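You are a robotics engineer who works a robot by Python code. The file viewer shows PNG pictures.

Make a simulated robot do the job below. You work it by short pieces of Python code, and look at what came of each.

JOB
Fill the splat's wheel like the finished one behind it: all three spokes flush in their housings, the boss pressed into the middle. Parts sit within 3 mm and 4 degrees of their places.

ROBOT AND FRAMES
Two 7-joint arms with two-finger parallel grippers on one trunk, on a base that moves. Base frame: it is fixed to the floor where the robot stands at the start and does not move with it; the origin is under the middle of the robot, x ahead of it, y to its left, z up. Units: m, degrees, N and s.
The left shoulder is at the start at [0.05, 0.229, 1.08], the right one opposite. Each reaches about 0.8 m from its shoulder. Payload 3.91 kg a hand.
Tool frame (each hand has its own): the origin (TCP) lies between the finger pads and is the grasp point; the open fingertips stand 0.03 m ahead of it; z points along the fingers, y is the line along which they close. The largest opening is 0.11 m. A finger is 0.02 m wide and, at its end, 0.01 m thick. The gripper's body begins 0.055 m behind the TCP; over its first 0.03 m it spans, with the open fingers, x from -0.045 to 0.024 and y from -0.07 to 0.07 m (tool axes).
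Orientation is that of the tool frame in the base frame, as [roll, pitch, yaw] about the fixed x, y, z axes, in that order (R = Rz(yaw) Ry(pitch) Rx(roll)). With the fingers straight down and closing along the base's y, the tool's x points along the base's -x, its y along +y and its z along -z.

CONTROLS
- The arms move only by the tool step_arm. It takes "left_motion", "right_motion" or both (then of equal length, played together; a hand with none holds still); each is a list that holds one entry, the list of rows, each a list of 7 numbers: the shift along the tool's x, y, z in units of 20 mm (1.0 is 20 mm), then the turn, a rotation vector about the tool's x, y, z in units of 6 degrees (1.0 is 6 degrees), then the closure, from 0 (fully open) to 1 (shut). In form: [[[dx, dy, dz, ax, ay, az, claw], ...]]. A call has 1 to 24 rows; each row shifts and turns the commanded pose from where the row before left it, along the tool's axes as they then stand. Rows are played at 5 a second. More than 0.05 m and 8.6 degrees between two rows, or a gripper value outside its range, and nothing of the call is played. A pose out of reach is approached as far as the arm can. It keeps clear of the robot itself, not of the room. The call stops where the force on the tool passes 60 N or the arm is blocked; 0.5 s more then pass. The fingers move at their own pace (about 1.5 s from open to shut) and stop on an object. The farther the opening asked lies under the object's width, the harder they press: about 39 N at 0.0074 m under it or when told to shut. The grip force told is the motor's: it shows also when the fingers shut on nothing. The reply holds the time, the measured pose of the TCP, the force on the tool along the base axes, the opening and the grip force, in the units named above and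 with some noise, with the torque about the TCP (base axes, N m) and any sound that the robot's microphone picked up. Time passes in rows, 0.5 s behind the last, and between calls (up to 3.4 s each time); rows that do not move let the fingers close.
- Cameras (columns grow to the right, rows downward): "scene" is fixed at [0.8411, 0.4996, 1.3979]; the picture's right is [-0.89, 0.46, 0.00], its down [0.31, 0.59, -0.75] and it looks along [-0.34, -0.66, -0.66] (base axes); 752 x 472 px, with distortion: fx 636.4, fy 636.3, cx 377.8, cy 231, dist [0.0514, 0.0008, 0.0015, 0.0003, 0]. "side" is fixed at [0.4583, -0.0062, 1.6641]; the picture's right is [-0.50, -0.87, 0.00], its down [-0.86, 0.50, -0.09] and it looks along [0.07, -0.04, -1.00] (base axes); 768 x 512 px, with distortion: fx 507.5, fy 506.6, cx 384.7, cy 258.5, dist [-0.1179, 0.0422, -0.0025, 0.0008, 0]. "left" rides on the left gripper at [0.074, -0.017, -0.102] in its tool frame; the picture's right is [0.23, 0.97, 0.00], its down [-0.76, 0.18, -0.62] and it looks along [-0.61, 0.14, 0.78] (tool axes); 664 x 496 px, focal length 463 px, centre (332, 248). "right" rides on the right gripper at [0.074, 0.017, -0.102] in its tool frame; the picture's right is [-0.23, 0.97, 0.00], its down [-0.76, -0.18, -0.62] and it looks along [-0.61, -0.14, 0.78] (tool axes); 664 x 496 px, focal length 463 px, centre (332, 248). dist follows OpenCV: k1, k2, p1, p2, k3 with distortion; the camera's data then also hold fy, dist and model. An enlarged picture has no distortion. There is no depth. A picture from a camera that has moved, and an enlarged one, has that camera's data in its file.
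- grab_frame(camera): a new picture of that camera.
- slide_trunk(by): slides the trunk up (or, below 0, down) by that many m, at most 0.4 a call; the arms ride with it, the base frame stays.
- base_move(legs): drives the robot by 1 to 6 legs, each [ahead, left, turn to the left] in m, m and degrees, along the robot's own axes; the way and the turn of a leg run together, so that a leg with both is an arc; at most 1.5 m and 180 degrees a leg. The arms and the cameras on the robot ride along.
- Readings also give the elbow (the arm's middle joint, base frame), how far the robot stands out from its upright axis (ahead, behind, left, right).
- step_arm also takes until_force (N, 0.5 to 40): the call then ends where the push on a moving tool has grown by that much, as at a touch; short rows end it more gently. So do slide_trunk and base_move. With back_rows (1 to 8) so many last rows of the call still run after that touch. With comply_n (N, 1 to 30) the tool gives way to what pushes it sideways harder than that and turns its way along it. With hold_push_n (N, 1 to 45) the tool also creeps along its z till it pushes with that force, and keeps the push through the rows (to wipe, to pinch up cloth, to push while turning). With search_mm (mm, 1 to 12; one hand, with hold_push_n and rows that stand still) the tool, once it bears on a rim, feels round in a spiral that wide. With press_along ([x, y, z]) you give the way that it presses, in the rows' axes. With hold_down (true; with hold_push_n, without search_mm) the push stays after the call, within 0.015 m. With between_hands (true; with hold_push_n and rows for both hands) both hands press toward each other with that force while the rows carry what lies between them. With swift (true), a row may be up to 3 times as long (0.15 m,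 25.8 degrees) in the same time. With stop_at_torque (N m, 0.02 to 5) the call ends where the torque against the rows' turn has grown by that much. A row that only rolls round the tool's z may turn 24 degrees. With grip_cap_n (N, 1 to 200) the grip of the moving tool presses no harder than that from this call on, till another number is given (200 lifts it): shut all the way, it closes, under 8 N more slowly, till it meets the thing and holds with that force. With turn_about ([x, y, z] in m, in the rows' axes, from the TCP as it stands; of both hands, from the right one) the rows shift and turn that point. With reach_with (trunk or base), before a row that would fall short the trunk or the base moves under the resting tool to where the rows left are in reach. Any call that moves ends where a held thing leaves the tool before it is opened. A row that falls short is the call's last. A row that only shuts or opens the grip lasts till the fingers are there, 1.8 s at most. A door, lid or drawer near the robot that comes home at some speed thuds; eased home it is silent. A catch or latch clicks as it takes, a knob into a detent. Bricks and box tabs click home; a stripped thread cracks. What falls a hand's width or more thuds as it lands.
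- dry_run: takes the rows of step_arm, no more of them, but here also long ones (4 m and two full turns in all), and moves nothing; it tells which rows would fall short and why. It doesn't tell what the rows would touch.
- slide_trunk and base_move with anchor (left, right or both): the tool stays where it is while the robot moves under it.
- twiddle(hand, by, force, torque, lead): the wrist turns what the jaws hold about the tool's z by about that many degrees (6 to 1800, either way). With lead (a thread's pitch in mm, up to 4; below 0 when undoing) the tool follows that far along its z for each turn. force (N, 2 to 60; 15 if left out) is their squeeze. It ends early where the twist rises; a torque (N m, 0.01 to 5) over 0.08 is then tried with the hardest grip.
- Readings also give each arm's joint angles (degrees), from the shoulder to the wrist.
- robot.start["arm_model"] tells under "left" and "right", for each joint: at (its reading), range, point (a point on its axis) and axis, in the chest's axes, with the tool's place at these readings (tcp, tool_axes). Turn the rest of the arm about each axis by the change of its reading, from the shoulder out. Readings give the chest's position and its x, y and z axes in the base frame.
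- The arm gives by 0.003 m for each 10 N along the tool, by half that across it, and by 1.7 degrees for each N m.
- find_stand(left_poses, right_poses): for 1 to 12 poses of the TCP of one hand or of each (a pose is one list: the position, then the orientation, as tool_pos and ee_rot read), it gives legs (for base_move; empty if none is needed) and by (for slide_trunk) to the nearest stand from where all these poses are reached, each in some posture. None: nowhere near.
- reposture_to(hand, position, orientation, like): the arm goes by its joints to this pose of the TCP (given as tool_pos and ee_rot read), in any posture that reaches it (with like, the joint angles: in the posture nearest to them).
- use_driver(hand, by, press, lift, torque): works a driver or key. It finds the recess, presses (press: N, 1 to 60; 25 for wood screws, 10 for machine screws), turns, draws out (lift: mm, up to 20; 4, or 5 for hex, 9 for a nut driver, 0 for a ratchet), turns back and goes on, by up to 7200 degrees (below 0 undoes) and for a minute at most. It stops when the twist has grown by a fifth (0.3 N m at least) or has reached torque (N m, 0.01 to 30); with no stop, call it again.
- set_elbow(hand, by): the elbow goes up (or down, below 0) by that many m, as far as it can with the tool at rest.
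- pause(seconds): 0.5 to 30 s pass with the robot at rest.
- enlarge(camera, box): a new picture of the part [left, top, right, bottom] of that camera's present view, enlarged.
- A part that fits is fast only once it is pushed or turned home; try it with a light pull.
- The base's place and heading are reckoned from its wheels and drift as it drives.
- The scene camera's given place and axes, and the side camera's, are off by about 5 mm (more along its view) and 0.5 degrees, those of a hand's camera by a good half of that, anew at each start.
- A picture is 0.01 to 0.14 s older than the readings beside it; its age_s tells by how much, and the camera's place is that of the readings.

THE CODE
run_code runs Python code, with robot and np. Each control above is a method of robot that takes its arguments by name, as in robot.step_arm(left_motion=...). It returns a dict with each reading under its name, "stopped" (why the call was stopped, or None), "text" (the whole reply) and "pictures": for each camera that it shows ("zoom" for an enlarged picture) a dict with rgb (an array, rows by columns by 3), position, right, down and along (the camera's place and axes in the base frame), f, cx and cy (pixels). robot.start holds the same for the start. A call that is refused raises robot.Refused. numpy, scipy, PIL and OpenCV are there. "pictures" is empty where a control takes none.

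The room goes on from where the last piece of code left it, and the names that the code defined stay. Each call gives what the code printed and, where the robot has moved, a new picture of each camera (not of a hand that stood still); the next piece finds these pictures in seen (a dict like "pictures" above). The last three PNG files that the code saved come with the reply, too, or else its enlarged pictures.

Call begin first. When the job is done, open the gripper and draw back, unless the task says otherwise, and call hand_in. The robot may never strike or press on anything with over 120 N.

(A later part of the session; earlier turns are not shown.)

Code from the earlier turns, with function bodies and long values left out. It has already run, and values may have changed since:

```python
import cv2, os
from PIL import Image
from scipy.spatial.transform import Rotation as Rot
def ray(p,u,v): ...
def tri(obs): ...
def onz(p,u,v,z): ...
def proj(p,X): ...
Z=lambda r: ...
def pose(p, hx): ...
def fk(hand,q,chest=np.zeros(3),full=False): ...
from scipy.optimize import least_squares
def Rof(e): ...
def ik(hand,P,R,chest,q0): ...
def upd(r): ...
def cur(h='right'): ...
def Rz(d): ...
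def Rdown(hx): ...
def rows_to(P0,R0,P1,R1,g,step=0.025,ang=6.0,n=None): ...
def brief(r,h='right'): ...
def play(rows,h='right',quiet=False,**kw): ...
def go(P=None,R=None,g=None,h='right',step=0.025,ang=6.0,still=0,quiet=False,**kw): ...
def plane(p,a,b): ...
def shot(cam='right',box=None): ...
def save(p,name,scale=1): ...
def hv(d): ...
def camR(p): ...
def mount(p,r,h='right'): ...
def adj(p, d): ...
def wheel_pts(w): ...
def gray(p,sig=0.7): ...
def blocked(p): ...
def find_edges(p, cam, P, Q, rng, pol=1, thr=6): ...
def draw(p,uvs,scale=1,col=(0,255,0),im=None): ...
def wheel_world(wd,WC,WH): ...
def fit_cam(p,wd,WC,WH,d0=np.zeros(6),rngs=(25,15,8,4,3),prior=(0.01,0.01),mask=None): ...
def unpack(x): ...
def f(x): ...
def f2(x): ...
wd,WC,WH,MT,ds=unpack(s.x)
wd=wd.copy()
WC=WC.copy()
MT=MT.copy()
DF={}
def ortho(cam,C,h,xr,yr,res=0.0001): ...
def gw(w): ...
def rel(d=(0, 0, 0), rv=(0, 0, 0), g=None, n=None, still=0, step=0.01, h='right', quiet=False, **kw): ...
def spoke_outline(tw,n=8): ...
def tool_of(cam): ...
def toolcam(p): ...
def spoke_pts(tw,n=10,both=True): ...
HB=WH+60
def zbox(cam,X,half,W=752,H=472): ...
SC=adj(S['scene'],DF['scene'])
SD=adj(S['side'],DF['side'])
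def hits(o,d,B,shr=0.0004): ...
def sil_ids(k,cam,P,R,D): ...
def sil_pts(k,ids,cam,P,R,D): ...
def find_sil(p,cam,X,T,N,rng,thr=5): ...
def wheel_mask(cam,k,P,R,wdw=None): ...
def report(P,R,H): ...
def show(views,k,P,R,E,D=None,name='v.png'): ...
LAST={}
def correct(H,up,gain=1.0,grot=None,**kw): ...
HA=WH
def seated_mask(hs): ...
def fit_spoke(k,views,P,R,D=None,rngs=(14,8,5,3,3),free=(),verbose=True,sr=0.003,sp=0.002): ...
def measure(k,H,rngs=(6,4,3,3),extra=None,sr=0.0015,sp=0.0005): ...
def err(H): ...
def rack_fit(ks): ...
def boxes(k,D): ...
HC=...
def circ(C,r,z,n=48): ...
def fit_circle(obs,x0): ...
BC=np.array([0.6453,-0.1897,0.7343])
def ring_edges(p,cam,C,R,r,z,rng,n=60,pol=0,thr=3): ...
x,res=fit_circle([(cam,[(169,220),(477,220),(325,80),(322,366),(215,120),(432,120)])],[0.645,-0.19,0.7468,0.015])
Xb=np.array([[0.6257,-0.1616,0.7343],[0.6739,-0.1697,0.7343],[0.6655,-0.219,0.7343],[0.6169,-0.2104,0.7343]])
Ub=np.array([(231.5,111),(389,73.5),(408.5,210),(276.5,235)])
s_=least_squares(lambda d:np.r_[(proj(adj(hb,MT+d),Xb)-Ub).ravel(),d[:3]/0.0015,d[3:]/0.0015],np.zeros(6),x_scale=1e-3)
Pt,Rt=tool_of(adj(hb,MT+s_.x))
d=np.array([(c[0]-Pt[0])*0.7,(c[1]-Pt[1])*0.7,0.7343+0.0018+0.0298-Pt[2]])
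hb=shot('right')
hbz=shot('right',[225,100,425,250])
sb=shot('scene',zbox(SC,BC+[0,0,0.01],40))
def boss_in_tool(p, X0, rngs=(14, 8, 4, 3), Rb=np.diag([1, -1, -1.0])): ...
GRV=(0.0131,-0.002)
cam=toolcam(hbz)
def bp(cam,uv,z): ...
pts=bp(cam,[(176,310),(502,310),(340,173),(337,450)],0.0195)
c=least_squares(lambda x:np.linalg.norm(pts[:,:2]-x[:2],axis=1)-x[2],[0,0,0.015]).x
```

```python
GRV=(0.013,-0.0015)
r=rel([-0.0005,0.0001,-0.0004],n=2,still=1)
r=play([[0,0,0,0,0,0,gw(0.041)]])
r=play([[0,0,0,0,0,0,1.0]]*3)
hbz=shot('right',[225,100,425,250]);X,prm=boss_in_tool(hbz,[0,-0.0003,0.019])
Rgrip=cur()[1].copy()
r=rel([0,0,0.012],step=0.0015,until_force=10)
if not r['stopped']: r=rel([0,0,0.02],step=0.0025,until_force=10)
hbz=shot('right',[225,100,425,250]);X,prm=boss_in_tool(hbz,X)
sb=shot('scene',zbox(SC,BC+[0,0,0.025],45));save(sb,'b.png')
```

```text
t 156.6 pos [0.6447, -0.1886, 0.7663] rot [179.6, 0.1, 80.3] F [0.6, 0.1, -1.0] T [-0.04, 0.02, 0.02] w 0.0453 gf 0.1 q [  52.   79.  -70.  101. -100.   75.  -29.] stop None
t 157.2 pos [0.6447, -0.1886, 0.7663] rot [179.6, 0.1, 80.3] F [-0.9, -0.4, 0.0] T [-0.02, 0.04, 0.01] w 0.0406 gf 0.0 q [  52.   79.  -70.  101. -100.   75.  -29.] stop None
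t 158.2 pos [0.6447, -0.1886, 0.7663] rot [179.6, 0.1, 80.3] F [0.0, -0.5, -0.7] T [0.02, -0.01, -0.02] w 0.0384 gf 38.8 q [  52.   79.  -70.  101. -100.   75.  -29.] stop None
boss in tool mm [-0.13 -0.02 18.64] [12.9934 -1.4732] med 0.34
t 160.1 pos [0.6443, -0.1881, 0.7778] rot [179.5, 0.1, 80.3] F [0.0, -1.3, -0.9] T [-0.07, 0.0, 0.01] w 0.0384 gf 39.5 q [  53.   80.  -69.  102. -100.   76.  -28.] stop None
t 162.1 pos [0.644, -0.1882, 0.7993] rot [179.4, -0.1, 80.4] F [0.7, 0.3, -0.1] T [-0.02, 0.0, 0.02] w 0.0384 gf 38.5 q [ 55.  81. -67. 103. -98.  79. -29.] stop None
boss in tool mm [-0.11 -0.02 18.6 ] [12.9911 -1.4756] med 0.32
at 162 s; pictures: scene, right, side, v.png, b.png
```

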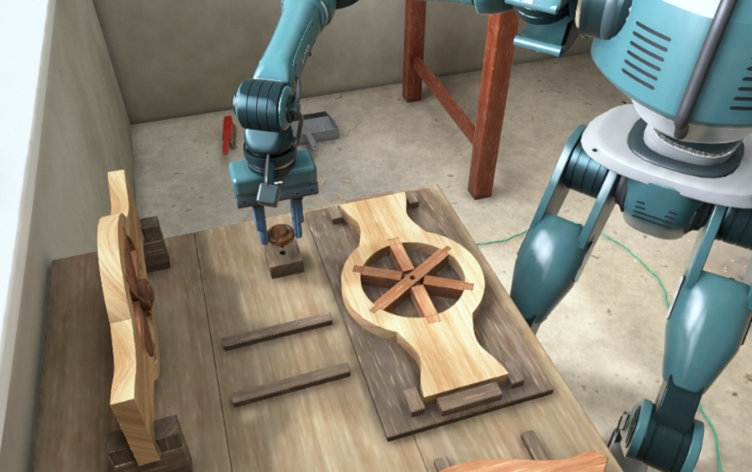

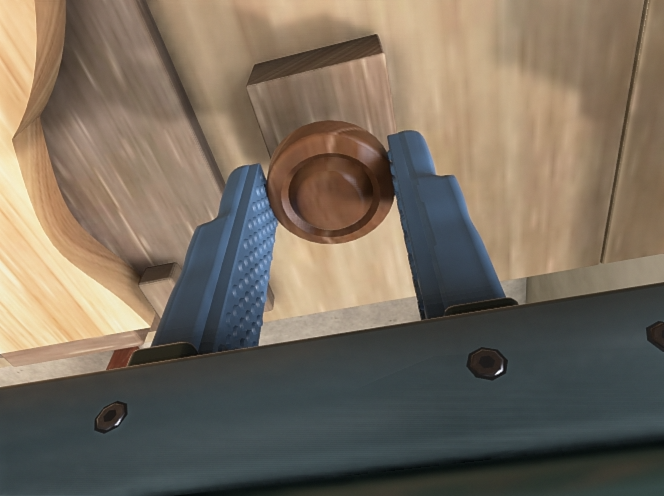

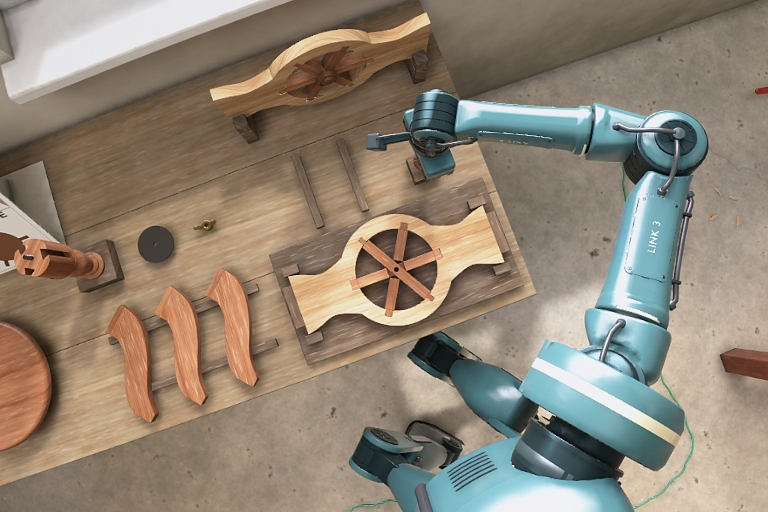

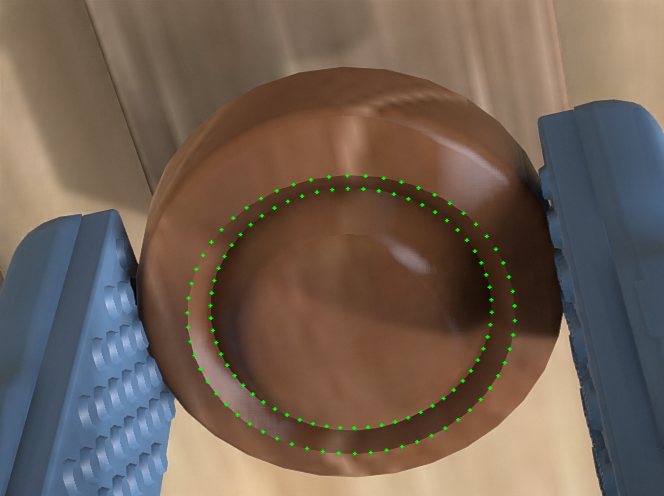

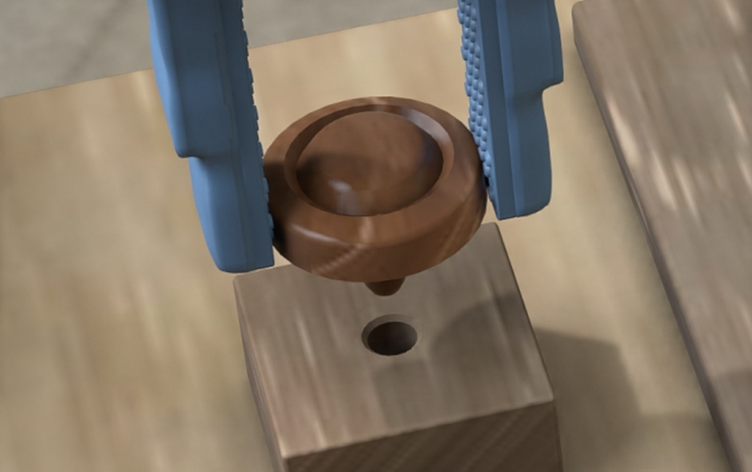

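```python
XB=X.copy()
HOLE=np.array([0.5012,-0.0477,0.7424])
r=rel([0,0,0.02],step=0.01)
r=go([HOLE[0],HOLE[1],0.82],Rdown(80.3),step=0.02)
r=go([HOLE[0],HOLE[1],0.80],Rdown(80.3),step=0.005,still=2)
def mboss():
    h1=shot('right');hz=shot('right',[225,100,425,250]);s1=shot('scene',zbox(SC,WC+[0,0,0.012],45))
    d,E,m=fit_cam(h1,wd,WC,WH,d0=MT,rngs=(12,8,5,3,3),prior=(0.002,0.003));ch=adj(h1,d);Pt,Rt=tool_of(ch)
    X,prm=boss_in_tool(hz,XB,rngs=(10,5,3))
    G_=Pt+Rt@X;bot=Pt+Rt@(X+[0,0,0.0125]);tip=Pt+Rt@(X+[0,0,0.0325])
    print('n',E[2].sum(),round(m,2),'tool rot',Rot.from_matrix(Rt).as_euler('xyz',degrees=True).round(2),'underside',((bot-HOLE)*1000).round(2),'tip',((tip-HOLE)*1000).round(2))
    sc=adj(s1,DF['scene'])
    im=draw(s1,proj(sc,np.vstack([circ(G_,0.015,G_[2]),circ(bot,0.02,bot[2]),circ(tip,0.0025,tip[2],12)])));im=draw(s1,proj(sc,circ(HOLE,0.0046,HOLE[2],16)),col=(0,0,255),im=im)
    im2=draw(h1,proj(ch,wheel_world(wd,WC,WH)[0][E[2]]))
    save(np.hstack([im,s1['rgb'],im2[:472]]),'v.png')
    LAST.update(Pt=Pt,Rt=Rt,bot=bot,tip=tip,X=X,s1=s1)
mboss()
```

```text
t 162.9 pos [0.6452, -0.1874, 0.8179] rot [179.4, 0.0, 80.4] F [0.1, 0.2, 0.0] T [0.02, 0.04, -0.02] w 0.0384 gf 38.7 q [ 56.  82. -66. 104. -97.  82. -29.] stop None
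t 165.6 pos [0.5003, -0.0475, 0.8241] rot [-179.5, 0.1, 80.2] F [-0.3, -0.3, -0.3] T [-0.01, 0.02, -0.08] w 0.0384 gf 39.2 q [  59.   66.  -70.  130. -104.   92.   11.] stop None
t 167.1 pos [0.5028, -0.0474, 0.7973] rot [179.8, -0.1, 80.2] F [-0.2, 0.8, -0.2] T [0.0, 0.0, -0.01] w 0.0384 gf 38.8 q [  59.   66.  -74.  128. -108.   88.   11.] stop None
boss in tool mm [-0.13 -0.02 18.64] [12.9995 -1.4728] med 0.33
n 84 0.16 tool rot [179.8   -0.26  80.24] underside [ 1.47 -0.53 23.44] tip [ 1.55 -0.45  3.44]
at 167 s; pictures: scene, right, side
```

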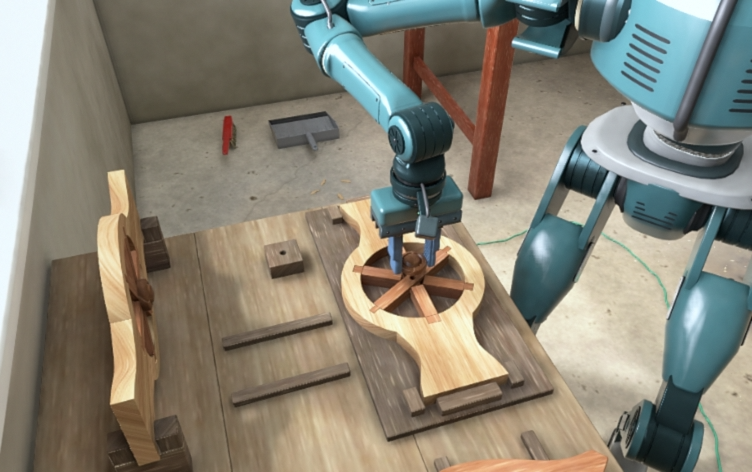

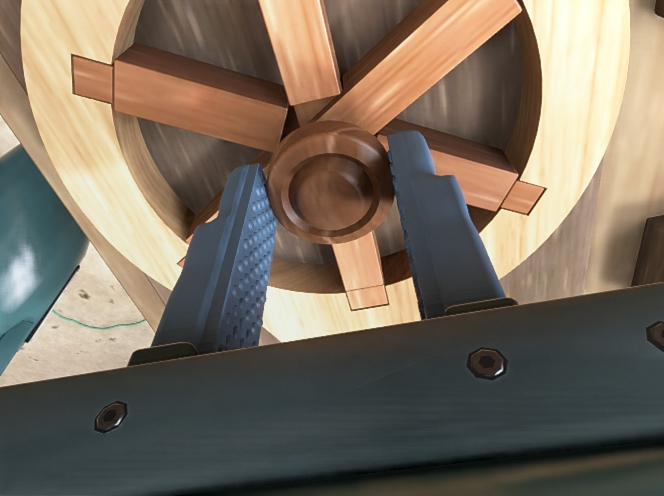

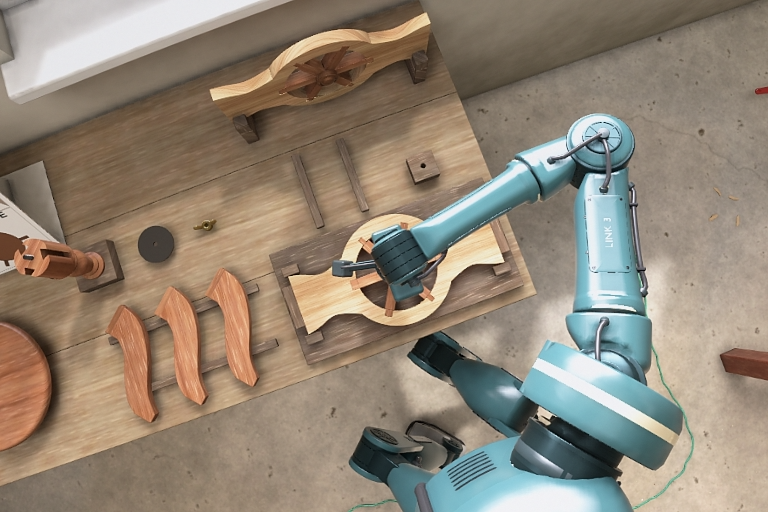

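```python
e=LAST['tip']-HOLE
r=rel([-e[0]*0.7,-e[1]*0.7,-0.0012],n=3,still=2)
mboss()
os.replace('v.png','boss1.png');Image.open('boss1.png').save('boss2.png')
```

```text
t 168.2 pos [0.5026, -0.0483, 0.7955] rot [179.8, -0.1, 80.2] F [-0.6, 0.6, -0.1] T [0.0, 0.0, 0.0] w 0.0384 gf 39.0 q [  59.   66.  -74.  128. -108.   87.   11.] stop None
boss in tool mm [-0.13 -0.02 18.64] [12.9997 -1.4736] med 0.33
n 85 0.17 tool rot [179.82  -0.25  80.25] underside [ 1.36 -0.5  22.52] tip [ 1.44 -0.42  2.52]
at 168 s; pictures: scene, side
```

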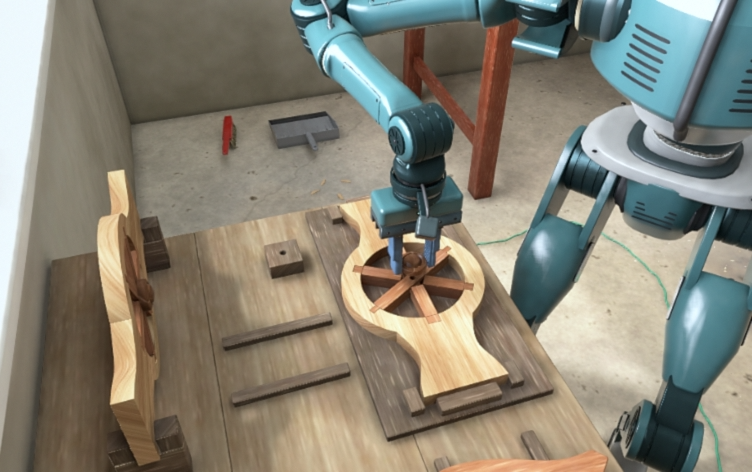

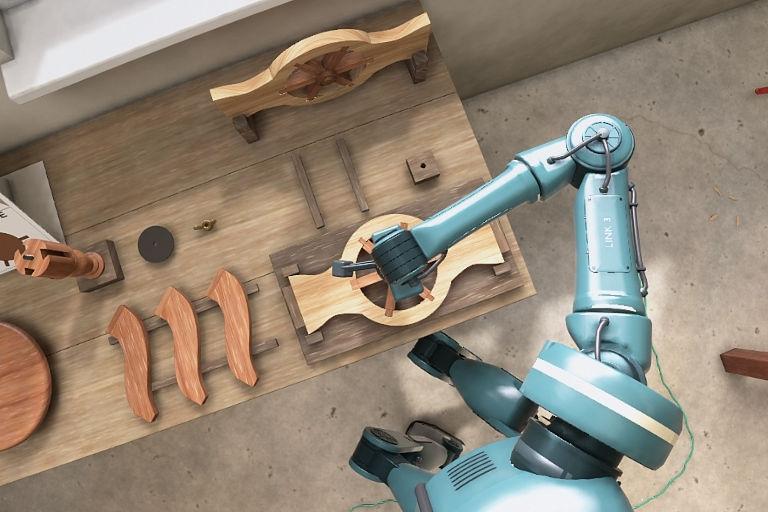

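```python
e=LAST['tip']-HOLE
r=rel([-e[0]*0.6,-e[1]*0.6,-0.0005],n=3,still=2)
mboss()
Image.open('v.png').crop((0,0,1504,472)).save('boss3.png');os.remove('v.png')
```

```text
t 169.3 pos [0.4999, -0.0481, 0.7957] rot [179.8, -0.1, 80.2] F [0.1, -0.5, 0.3] T [-0.02, 0.01, -0.01] w 0.0384 gf 38.8 q [  59.   66.  -74.  129. -108.   87.   11.] stop None
boss in tool mm [-0.13 -0.02 18.64] [12.9988 -1.4712] med 0.35
n 82 0.15 tool rot [179.84  -0.27  80.22] underside [-0.05 -0.9  22.5 ] tip [ 0.02 -0.82  2.5 ]
at 169 s; pictures: scene, side, boss3.png
```

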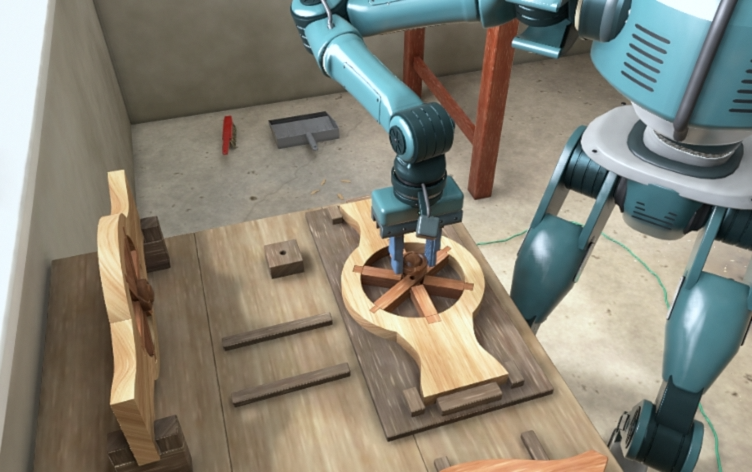

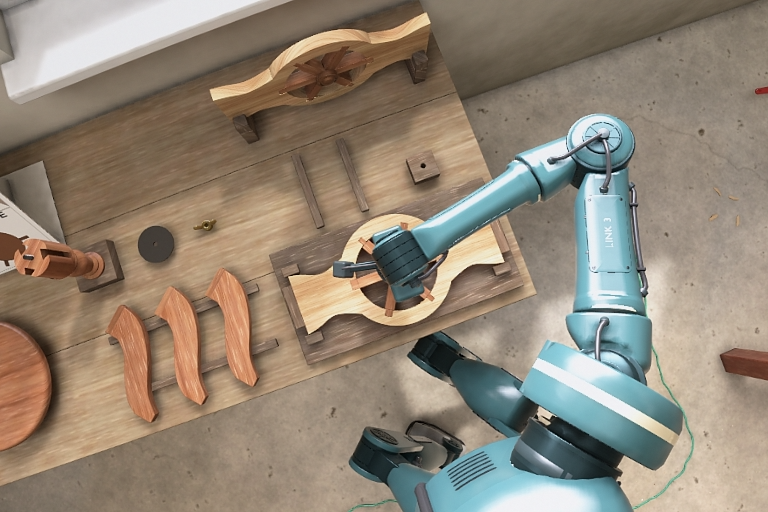

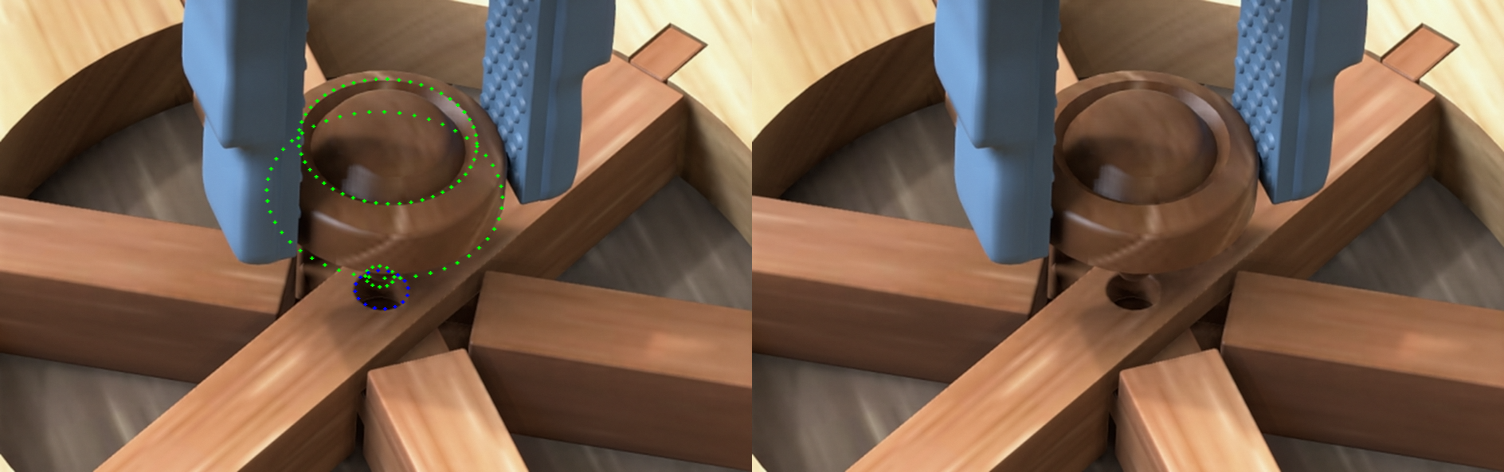

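```python
def mb(name):
    mboss();Image.open('v.png').crop((0,0,1504,472)).save(name);os.remove('v.png')
r=rel([0.0001,0.0005,-0.0015],n=2)
r=rel([0,0,-0.007],step=0.0008,until_force=5,still=2)
mb('boss4.png')
```

```text
t 170.0 pos [0.5008, -0.0467, 0.7946] rot [179.9, 0.0, 80.2] F [-0.4, 0.0, 0.5] T [0.0, -0.03, -0.02] w 0.0384 gf 39.2 q [  58.   66.  -74.  128. -108.   87.   11.] stop None
t 172.4 pos [0.5003, -0.0466, 0.7854] rot [179.8, -0.1, 80.2] F [-0.4, 0.3, -0.3] T [-0.01, 0.03, 0.02] w 0.0384 gf 38.5 q [  58.   65.  -75.  128. -110.   86.   11.] stop None
boss in tool mm [-0.12 -0.02 18.63] [12.9958 -1.4764] med 0.34
n 84 0.14 tool rot [179.79  -0.25  80.26] underside [ 0.4   0.09 13.32] tip [ 0.48  0.16 -6.68]
at 172 s; pictures: scene, right, side, boss4.png
```

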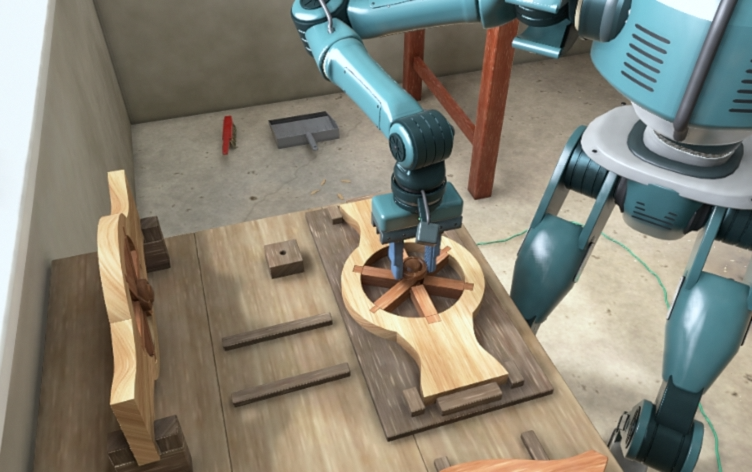

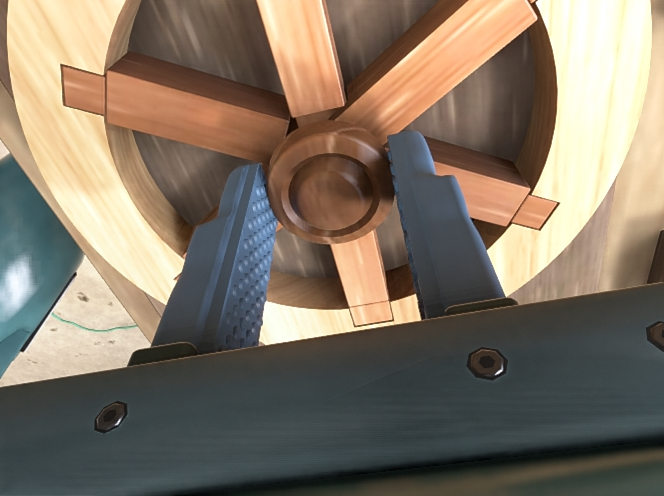

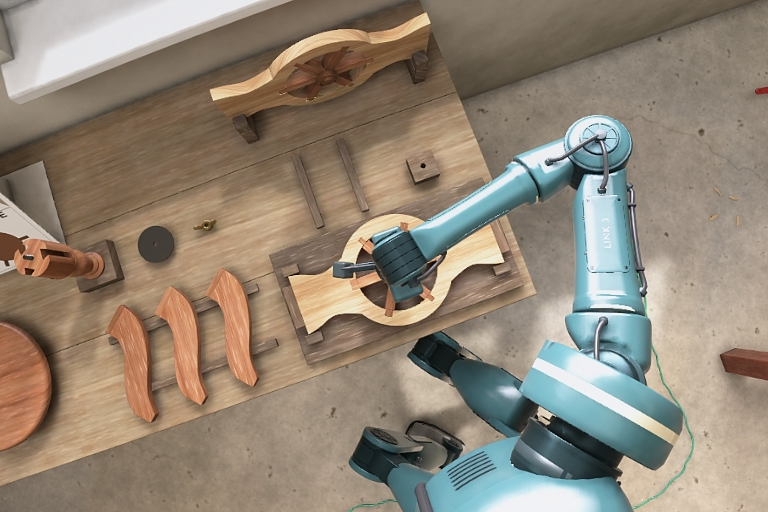

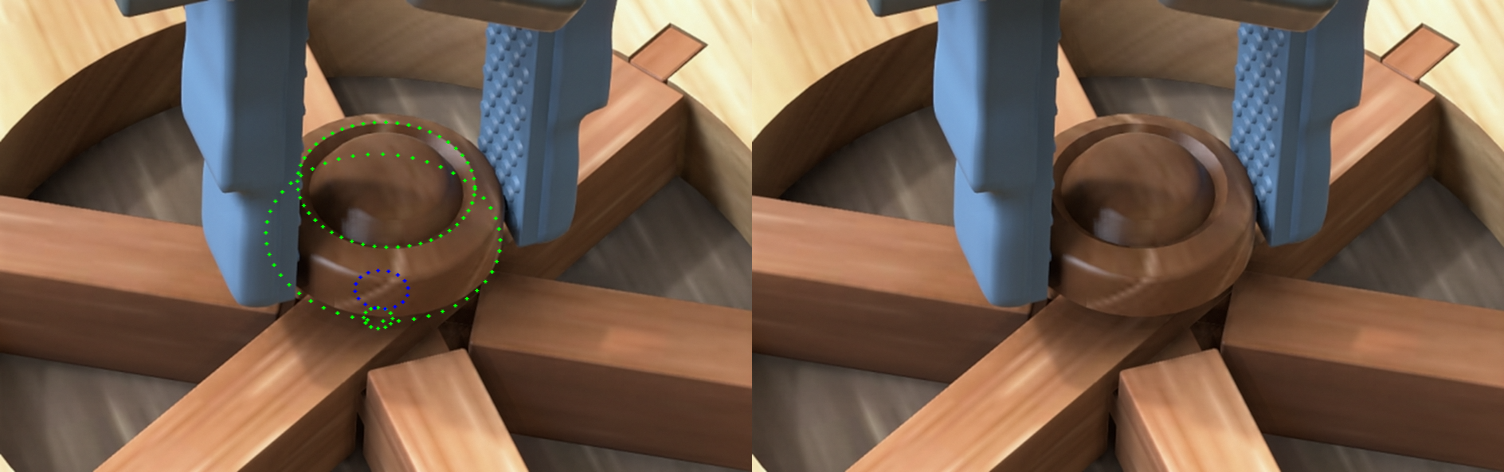

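```python
r=rel([-0.0002,0,-0.0145],step=0.0007,until_force=10)
print(r['text'])
mb('boss5.png')
```

```text
t 176.8 pos [0.501, -0.0463, 0.7732] rot [179.8, -0.1, 80.2] F [-0.2, -0.6, 2.1] T [-0.06, -0.03, -0.01] w 0.0384 gf 39.2 q [  56.   65.  -76.  127. -112.   85.   11.] stop None
clock: 176.8
left_tool_pos: [0.2061, 0.4511, 0.9996]
left_ee_rot: [-180.0, 0.1, -150.1]
left_ft_force: [-0.8, 1.0, -0.1]
left_ft_torque: [-0.01, 0.01, -0.04]
left_width: 0.11
left_finger_force: 0.0
left_joint angles: [92.7, 78.6, -69.0, 124.7, 104.4, -108.9, 48.7]
left_elbow: [-0.0688, 0.5225, 1.0882]
right_tool_pos: [0.501, -0.0463, 0.7732]
right_ee_rot: [179.8, -0.1, 80.2]
right_ft_force: [-0.2, -0.6, 2.1]
right_ft_torque: [-0.06, -0.03, -0.01]
right_width: 0.0384
right_finger_force: 39.2
right_joint angles: [56.1, 64.8, -75.9, 126.9, -111.6, 84.9, 10.9]
right_elbow: [0.4879, -0.3442, 0.9966]
right joints allow a turn about the tool's z of: [160.0, -180.0]
trunk travel left (down, up): [-0.299, 0.204]
robot x, y, heading: [0.0858, 0.0021, 30.0]
stands out: [0.423, 0.295, 0.594, 0.565]
chest position: [0.0834, 0.0006, 1.0751]
chest axes: [[0.8671, 0.4981, 0.0001], [-0.4981, 0.8671, -0.0001], [-0.0001, 0.0, 1.0]]
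heard: snap
stops so far: 1
boss in tool mm [-0.13 -0.02 18.65] [13.0001 -1.4811] med 0.33
n 72 0.13 tool rot [179.78  -0.2   80.3 ] underside [-0.03  0.44 -0.69] tip [  0.06   0.49 -20.69]
at 177 s; pictures: scene, right, side, boss5.png
```

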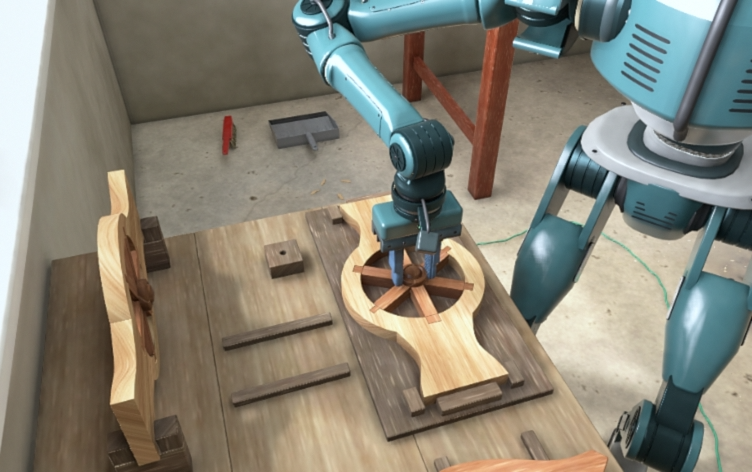

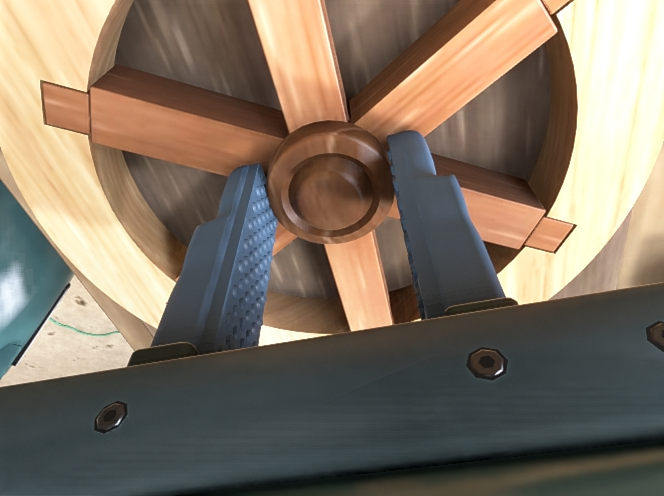

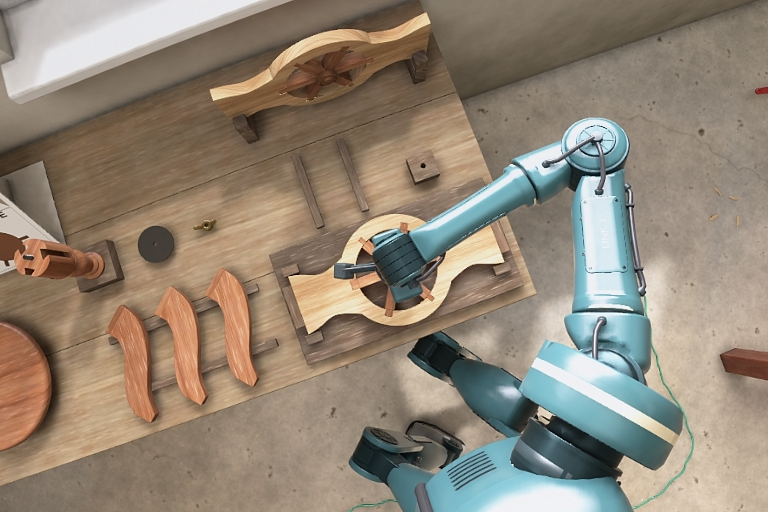

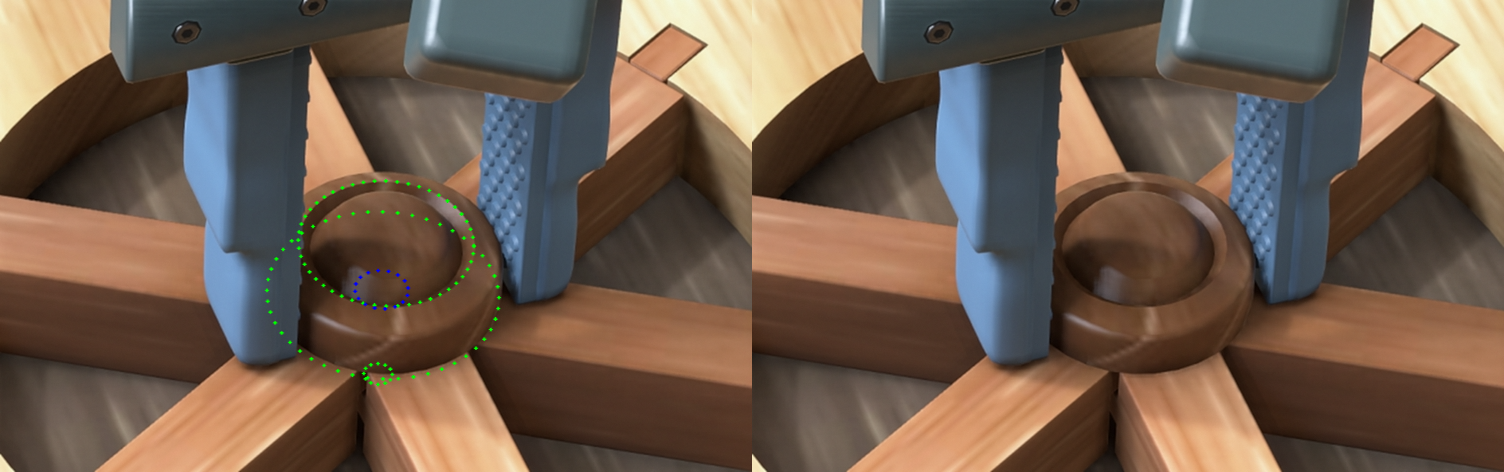

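```python
r=rel([0,0,0.0016],n=4,until_force=6,still=2)
print([l for l in r['text'].split('\n') if 'heard' in l])
r=upd(robot.pause(seconds=0.6));brief(r)
mb('boss6.png')
```

```text
t 178.2 pos [0.5013, -0.0473, 0.7741] rot [179.9, -0.1, 80.2] F [0.5, -0.6, -2.4] T [0.03, 0.01, 0.0] w 0.0384 gf 38.8 q [  56.   65.  -76.  127. -111.   85.   11.] stop None
[]
t 178.8 pos [0.5014, -0.0474, 0.7743] rot [179.9, -0.1, 80.2] F [0.0, 0.3, -1.2] T [0.03, -0.02, 0.0] w 0.0384 gf 39.2 q [  56.   65.  -76.  127. -111.   85.   11.] stop None
boss in tool mm [-0.09 -0.01 18.6 ] [12.996  -1.4809] med 0.34
n 72 0.13 tool rot [179.84  -0.13  80.27] underside [0.35 0.32 0.18] tip [  0.41   0.35 -19.82]
at 179 s; pictures: scene, side, boss6.png
```

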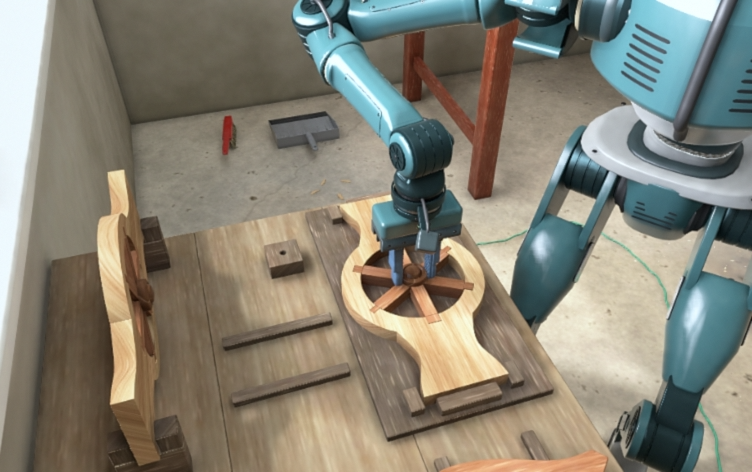

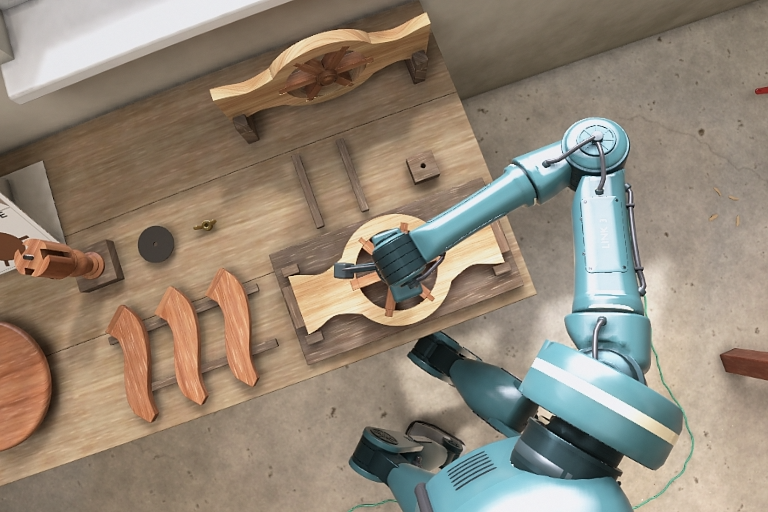

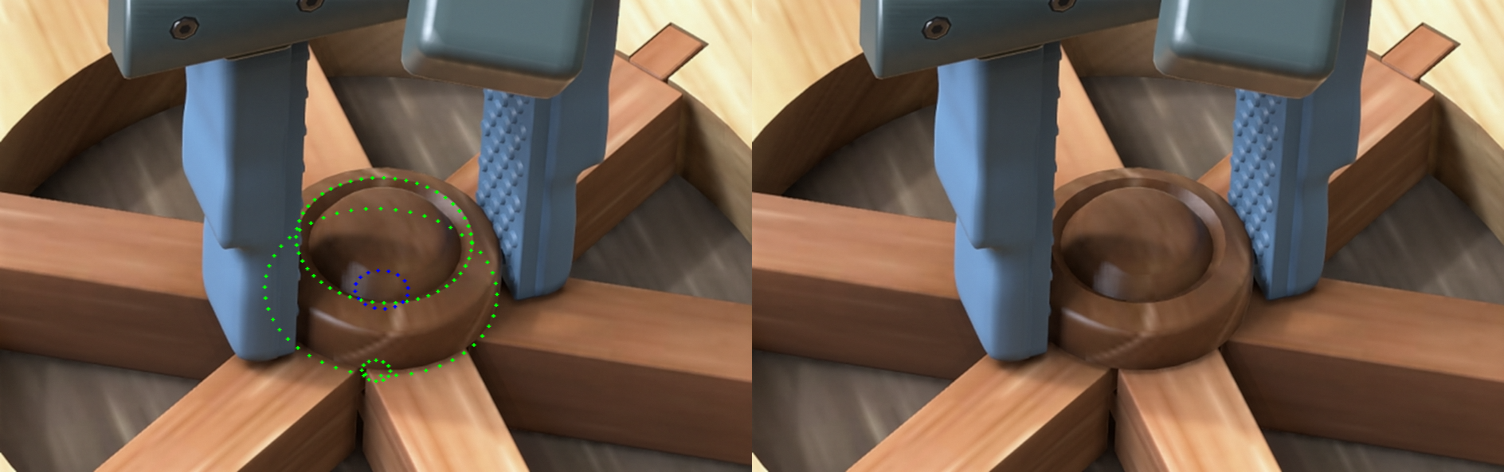

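```python
r=rel([0,0,-0.002],n=4,until_force=6,still=1)
r=play([[0,0,0,0,0,0,gw(0.052)]]*2)
r=rel([0,0,0.025],step=0.005)
r=play([[0,0,0,0,0,0,1.0]]*2)
P,_=cur();print(P)
r=rel([0,0,-0.016],step=0.001,until_force=4)
z0=cur()[0][2]
r=play([[0,0,0,0,0,0,1.0]]*16,hold_push_n=28)
print(r['text'],z0)
s1=shot('scene',zbox(SC,WC+[0,0,0.012],45));save(s1,'press.png')
```

```text
t 180.0 pos [0.5014, -0.0461, 0.7736] rot [179.6, -0.3, 80.2] F [0.5, 1.5, 1.5] T [-0.03, -0.12, 0.02] w 0.0384 gf 39.4 q [  56.   65.  -76.  127. -112.   85.   11.] stop None
t 180.8 pos [0.5023, -0.0479, 0.7731] rot [179.6, -0.3, 80.2] F [1.3, 0.6, 3.0] T [-0.02, 0.04, -0.05] w 0.0523 gf 0.1 q [  56.   65.  -76.  127. -112.   85.   11.] stop None
t 182.2 pos [0.5002, -0.0474, 0.7967] rot [179.7, -0.2, 80.2] F [0.9, -0.6, -0.2] T [-0.03, -0.01, -0.03] w 0.0526 gf 0.0 q [  58.   66.  -74.  129. -108.   88.   11.] stop None
t 183.3 pos [0.5001, -0.0472, 0.7968] rot [179.7, -0.2, 80.2] F [-0.7, 0.5, 0.5] T [0.0, 0.04, 0.01] w 0.0 gf 30.8 q [  58.   66.  -74.  129. -108.   88.   11.] stop None
[ 0.5001 -0.0472  0.7968]
t 186.2 pos [0.5024, -0.0472, 0.7878] rot [179.7, -0.2, 80.2] F [0.0, -0.4, 0.2] T [-0.01, 0.0, -0.01] w 0.0 gf 30.1 q [  57.   65.  -74.  128. -110.   87.   11.] stop stopped in row 12 (right hand): the force on the tool changed by as much as was asked; the commanded pose now lies on the row's line, as far along as the tool got
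t 189.5 pos [0.5023, -0.0472, 0.7877] rot [179.3, -0.4, 80.3] F [-1.7, -3.0, 28.5] T [-0.13, 0.13, 0.0] w 0.0 gf 30.0 q [  57.   65.  -74.  128. -110.   87.   11.] stop None
clock: 189.5
left_tool_pos: [0.2031, 0.4517, 0.9988]
left_ee_rot: [-179.9, 0.2, -150.1]
left_ft_force: [0.3, -0.7, 0.8]
left_mean force: [-0.07, -0.12, -0.14]
left_ft_torque: [0.01, -0.01, 0.01]
left_width: 0.11
left_finger_force: 0.1
left_joint angles: [92.7, 78.6, -69.0, 124.7, 104.4, -108.9, 48.7]
left_elbow: [-0.0688, 0.5225, 1.0882]
right_tool_pos: [0.5023, -0.0472, 0.7877]
right_ee_rot: [179.3, -0.4, 80.3]
right_ft_force: [-1.7, -3.0, 28.5]
right_mean force: [-1.08, -2.19, 26.03]
right_ft_torque: [-0.13, 0.13, 0.0]
right_width: 0.0
right_finger_force: 30.0
right_joint angles: [57.0, 65.3, -74.1, 128.1, -109.9, 86.7, 11.0]
right_elbow: [0.4895, -0.346, 1.0013]
right joints allow a turn about the tool's z of: [160.0, -180.0]
trunk travel left (down, up): [-0.296, 0.207]
robot x, y, heading: [0.0858, 0.0021, 30.0]
stands out: [0.422, 0.295, 0.595, 0.566]
chest position: [0.0827, 0.0012, 1.0753]
chest axes: [[0.8671, 0.4981, 0.0017], [-0.4981, 0.8671, -0.0011], [-0.002, 0.0, 1.0]]
stops so far: 1 0.7878
at 190 s; pictures: scene, right, side, press.png
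```

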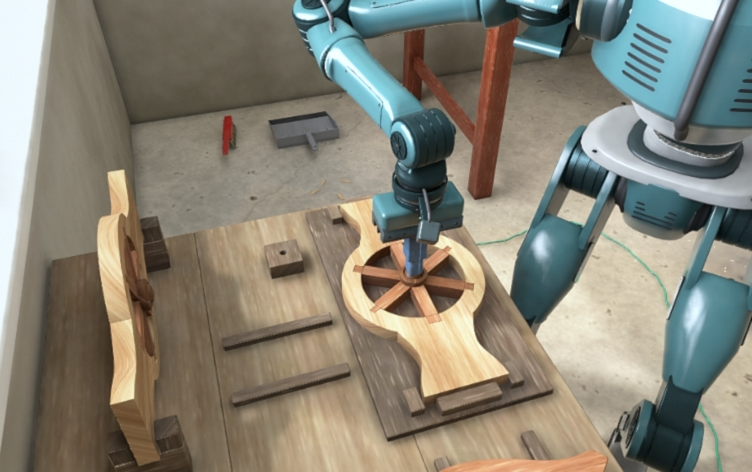

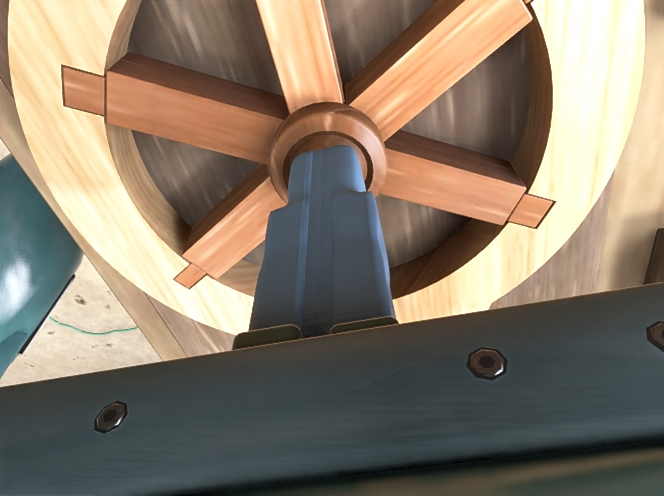

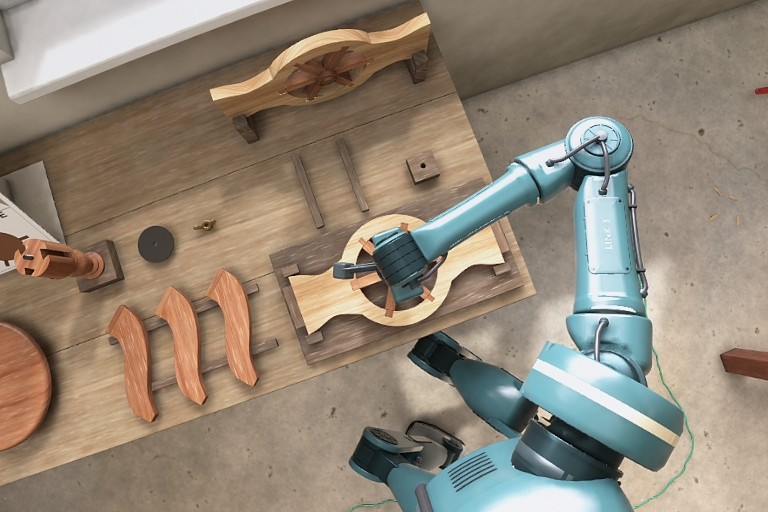

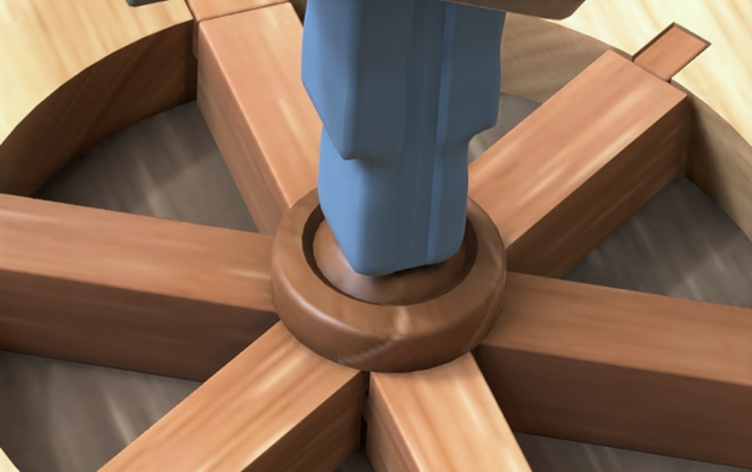

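```python
r=rel([0,0,0.02],step=0.004)
r=rel([0,0,0.08],step=0.02)
r=go([0.47,-0.02,0.90],Rdown(120),g=0.0,still=3)
hf=shot('right')
r=go([0.47,-0.30,0.97],Rdown(120),g=0.0,still=2)
tf=shot('side',zbox(SD,WC,80,768,512));sf=shot('scene',zbox(SC,WC,78))
ct,cs=adj(tf,DF['side']),adj(sf,DF['scene'])
for nm,p in (('side',tf),('scene',sf)):
    d,E,m=fit_cam(p,wd,WC,WH,d0=DF[nm],rngs=(4,3),prior=(0.002,0.0003),mask=seated_mask([HA,HB,HC]));print(nm,'splat shift check',((d-DF[nm])*1000).round(2),m)
for k,H in (('B',HB),('A',HA),('C',HC)):
    Ps,Rs,D,E=fit_spoke(k,[(tf,ct),(sf,cs)],WC.copy(),Rz(H),rngs=(5,3,3),sr=0.02,sp=0.005);print(k);report(Ps,Rs,H)
G0=np.array([0.5013,-0.0475,0.7542])
for rng in (5,3):
    EE=[(cam,ring_edges(p,cam,G0,np.eye(3),0.015,0,rng,thr=2)) for p,cam in ((tf,ct),(sf,cs))]
    G0=least_squares(lambda x:np.concatenate([((proj(cam,Q[ok]*0.015+x)-e[ok])*n[ok]).sum(1) for cam,(Q,e,n,ok) in EE]),G0,loss='cauchy',x_scale=1e-3).x
print('boss groove ring rel. to wheel centre, mm',((G0-WC)*1000).round(2))
save(tf,'f1.png');save(sf,'f2.png');save(hf,'f3.png')
```

```text
t 191.0 pos [0.5006, -0.0481, 0.7956] rot [179.7, -0.1, 80.2] F [0.6, 0.0, -0.5] T [-0.01, 0.0, 0.0] w 0.0 gf 30.4 q [  58.   66.  -73.  129. -108.   88.   11.] stop None
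t 192.2 pos [0.5011, -0.0467, 0.8762] rot [179.7, -0.1, 80.2] F [0.4, 0.3, 1.4] T [-0.01, -0.01, -0.02] w 0.0 gf 30.6 q [ 66.  66. -66. 132. -96.  98.  13.] stop None
t 194.3 pos [0.4704, -0.0212, 0.9006] rot [-180.0, 0.0, 120.1] F [-0.4, -0.4, 0.5] T [0.0, 0.02, -0.01] w 0.1101 gf 0.0 q [ 70.  59. -65. 134. -92. 103. -17.] stop None
t 197.2 pos [0.4679, -0.3004, 0.9715] rot [179.9, -0.2, 120.0] F [-0.1, 0.0, -0.3] T [0.0, 0.01, 0.02] w 0.1101 gf 0.1 q [ 79. 126. -65. 135. -74.  97. -80.] stop None
side splat shift check [-0.46 -0.72 -0.03  0.02 -0.01 -0.  ] 0.12220139946221259
scene splat shift check [-0.77  0.25 -0.14  0.03 -0.02  0.01] 0.0665619125782882
n [123, 86] med 0.14 {}
B
centre (along, across, up) mm [0.49 0.72 0.1 ] roll,pitch,yaw [ 0.04  0.01 -0.  ]
  end 1 top [0.49 0.72 0.09]
  end -1 top [0.49 0.73 0.12]
n [96, 58] med 0.27 {}
A
centre (along, across, up) mm [0.49 1.13 2.19] roll,pitch,yaw [-2.62  0.08 -0.09]
  end 1 top [0.49 0.99 2.06]
  end -1 top [0.49 1.26 2.31]
n [118, 79] med 0.24 {}
C
centre (along, across, up) mm [-1.    0.42 -0.38] roll,pitch,yaw [-2.01  0.07 -0.04]
  end 1 top [-1.    0.36 -0.48]
  end -1 top [-1.    0.48 -0.28]
boss groove ring rel. to wheel centre, mm [-1.11 -0.05 11.42]
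at 197 s; pictures: scene, right, side, f1.png, f2.png, f3.png
```

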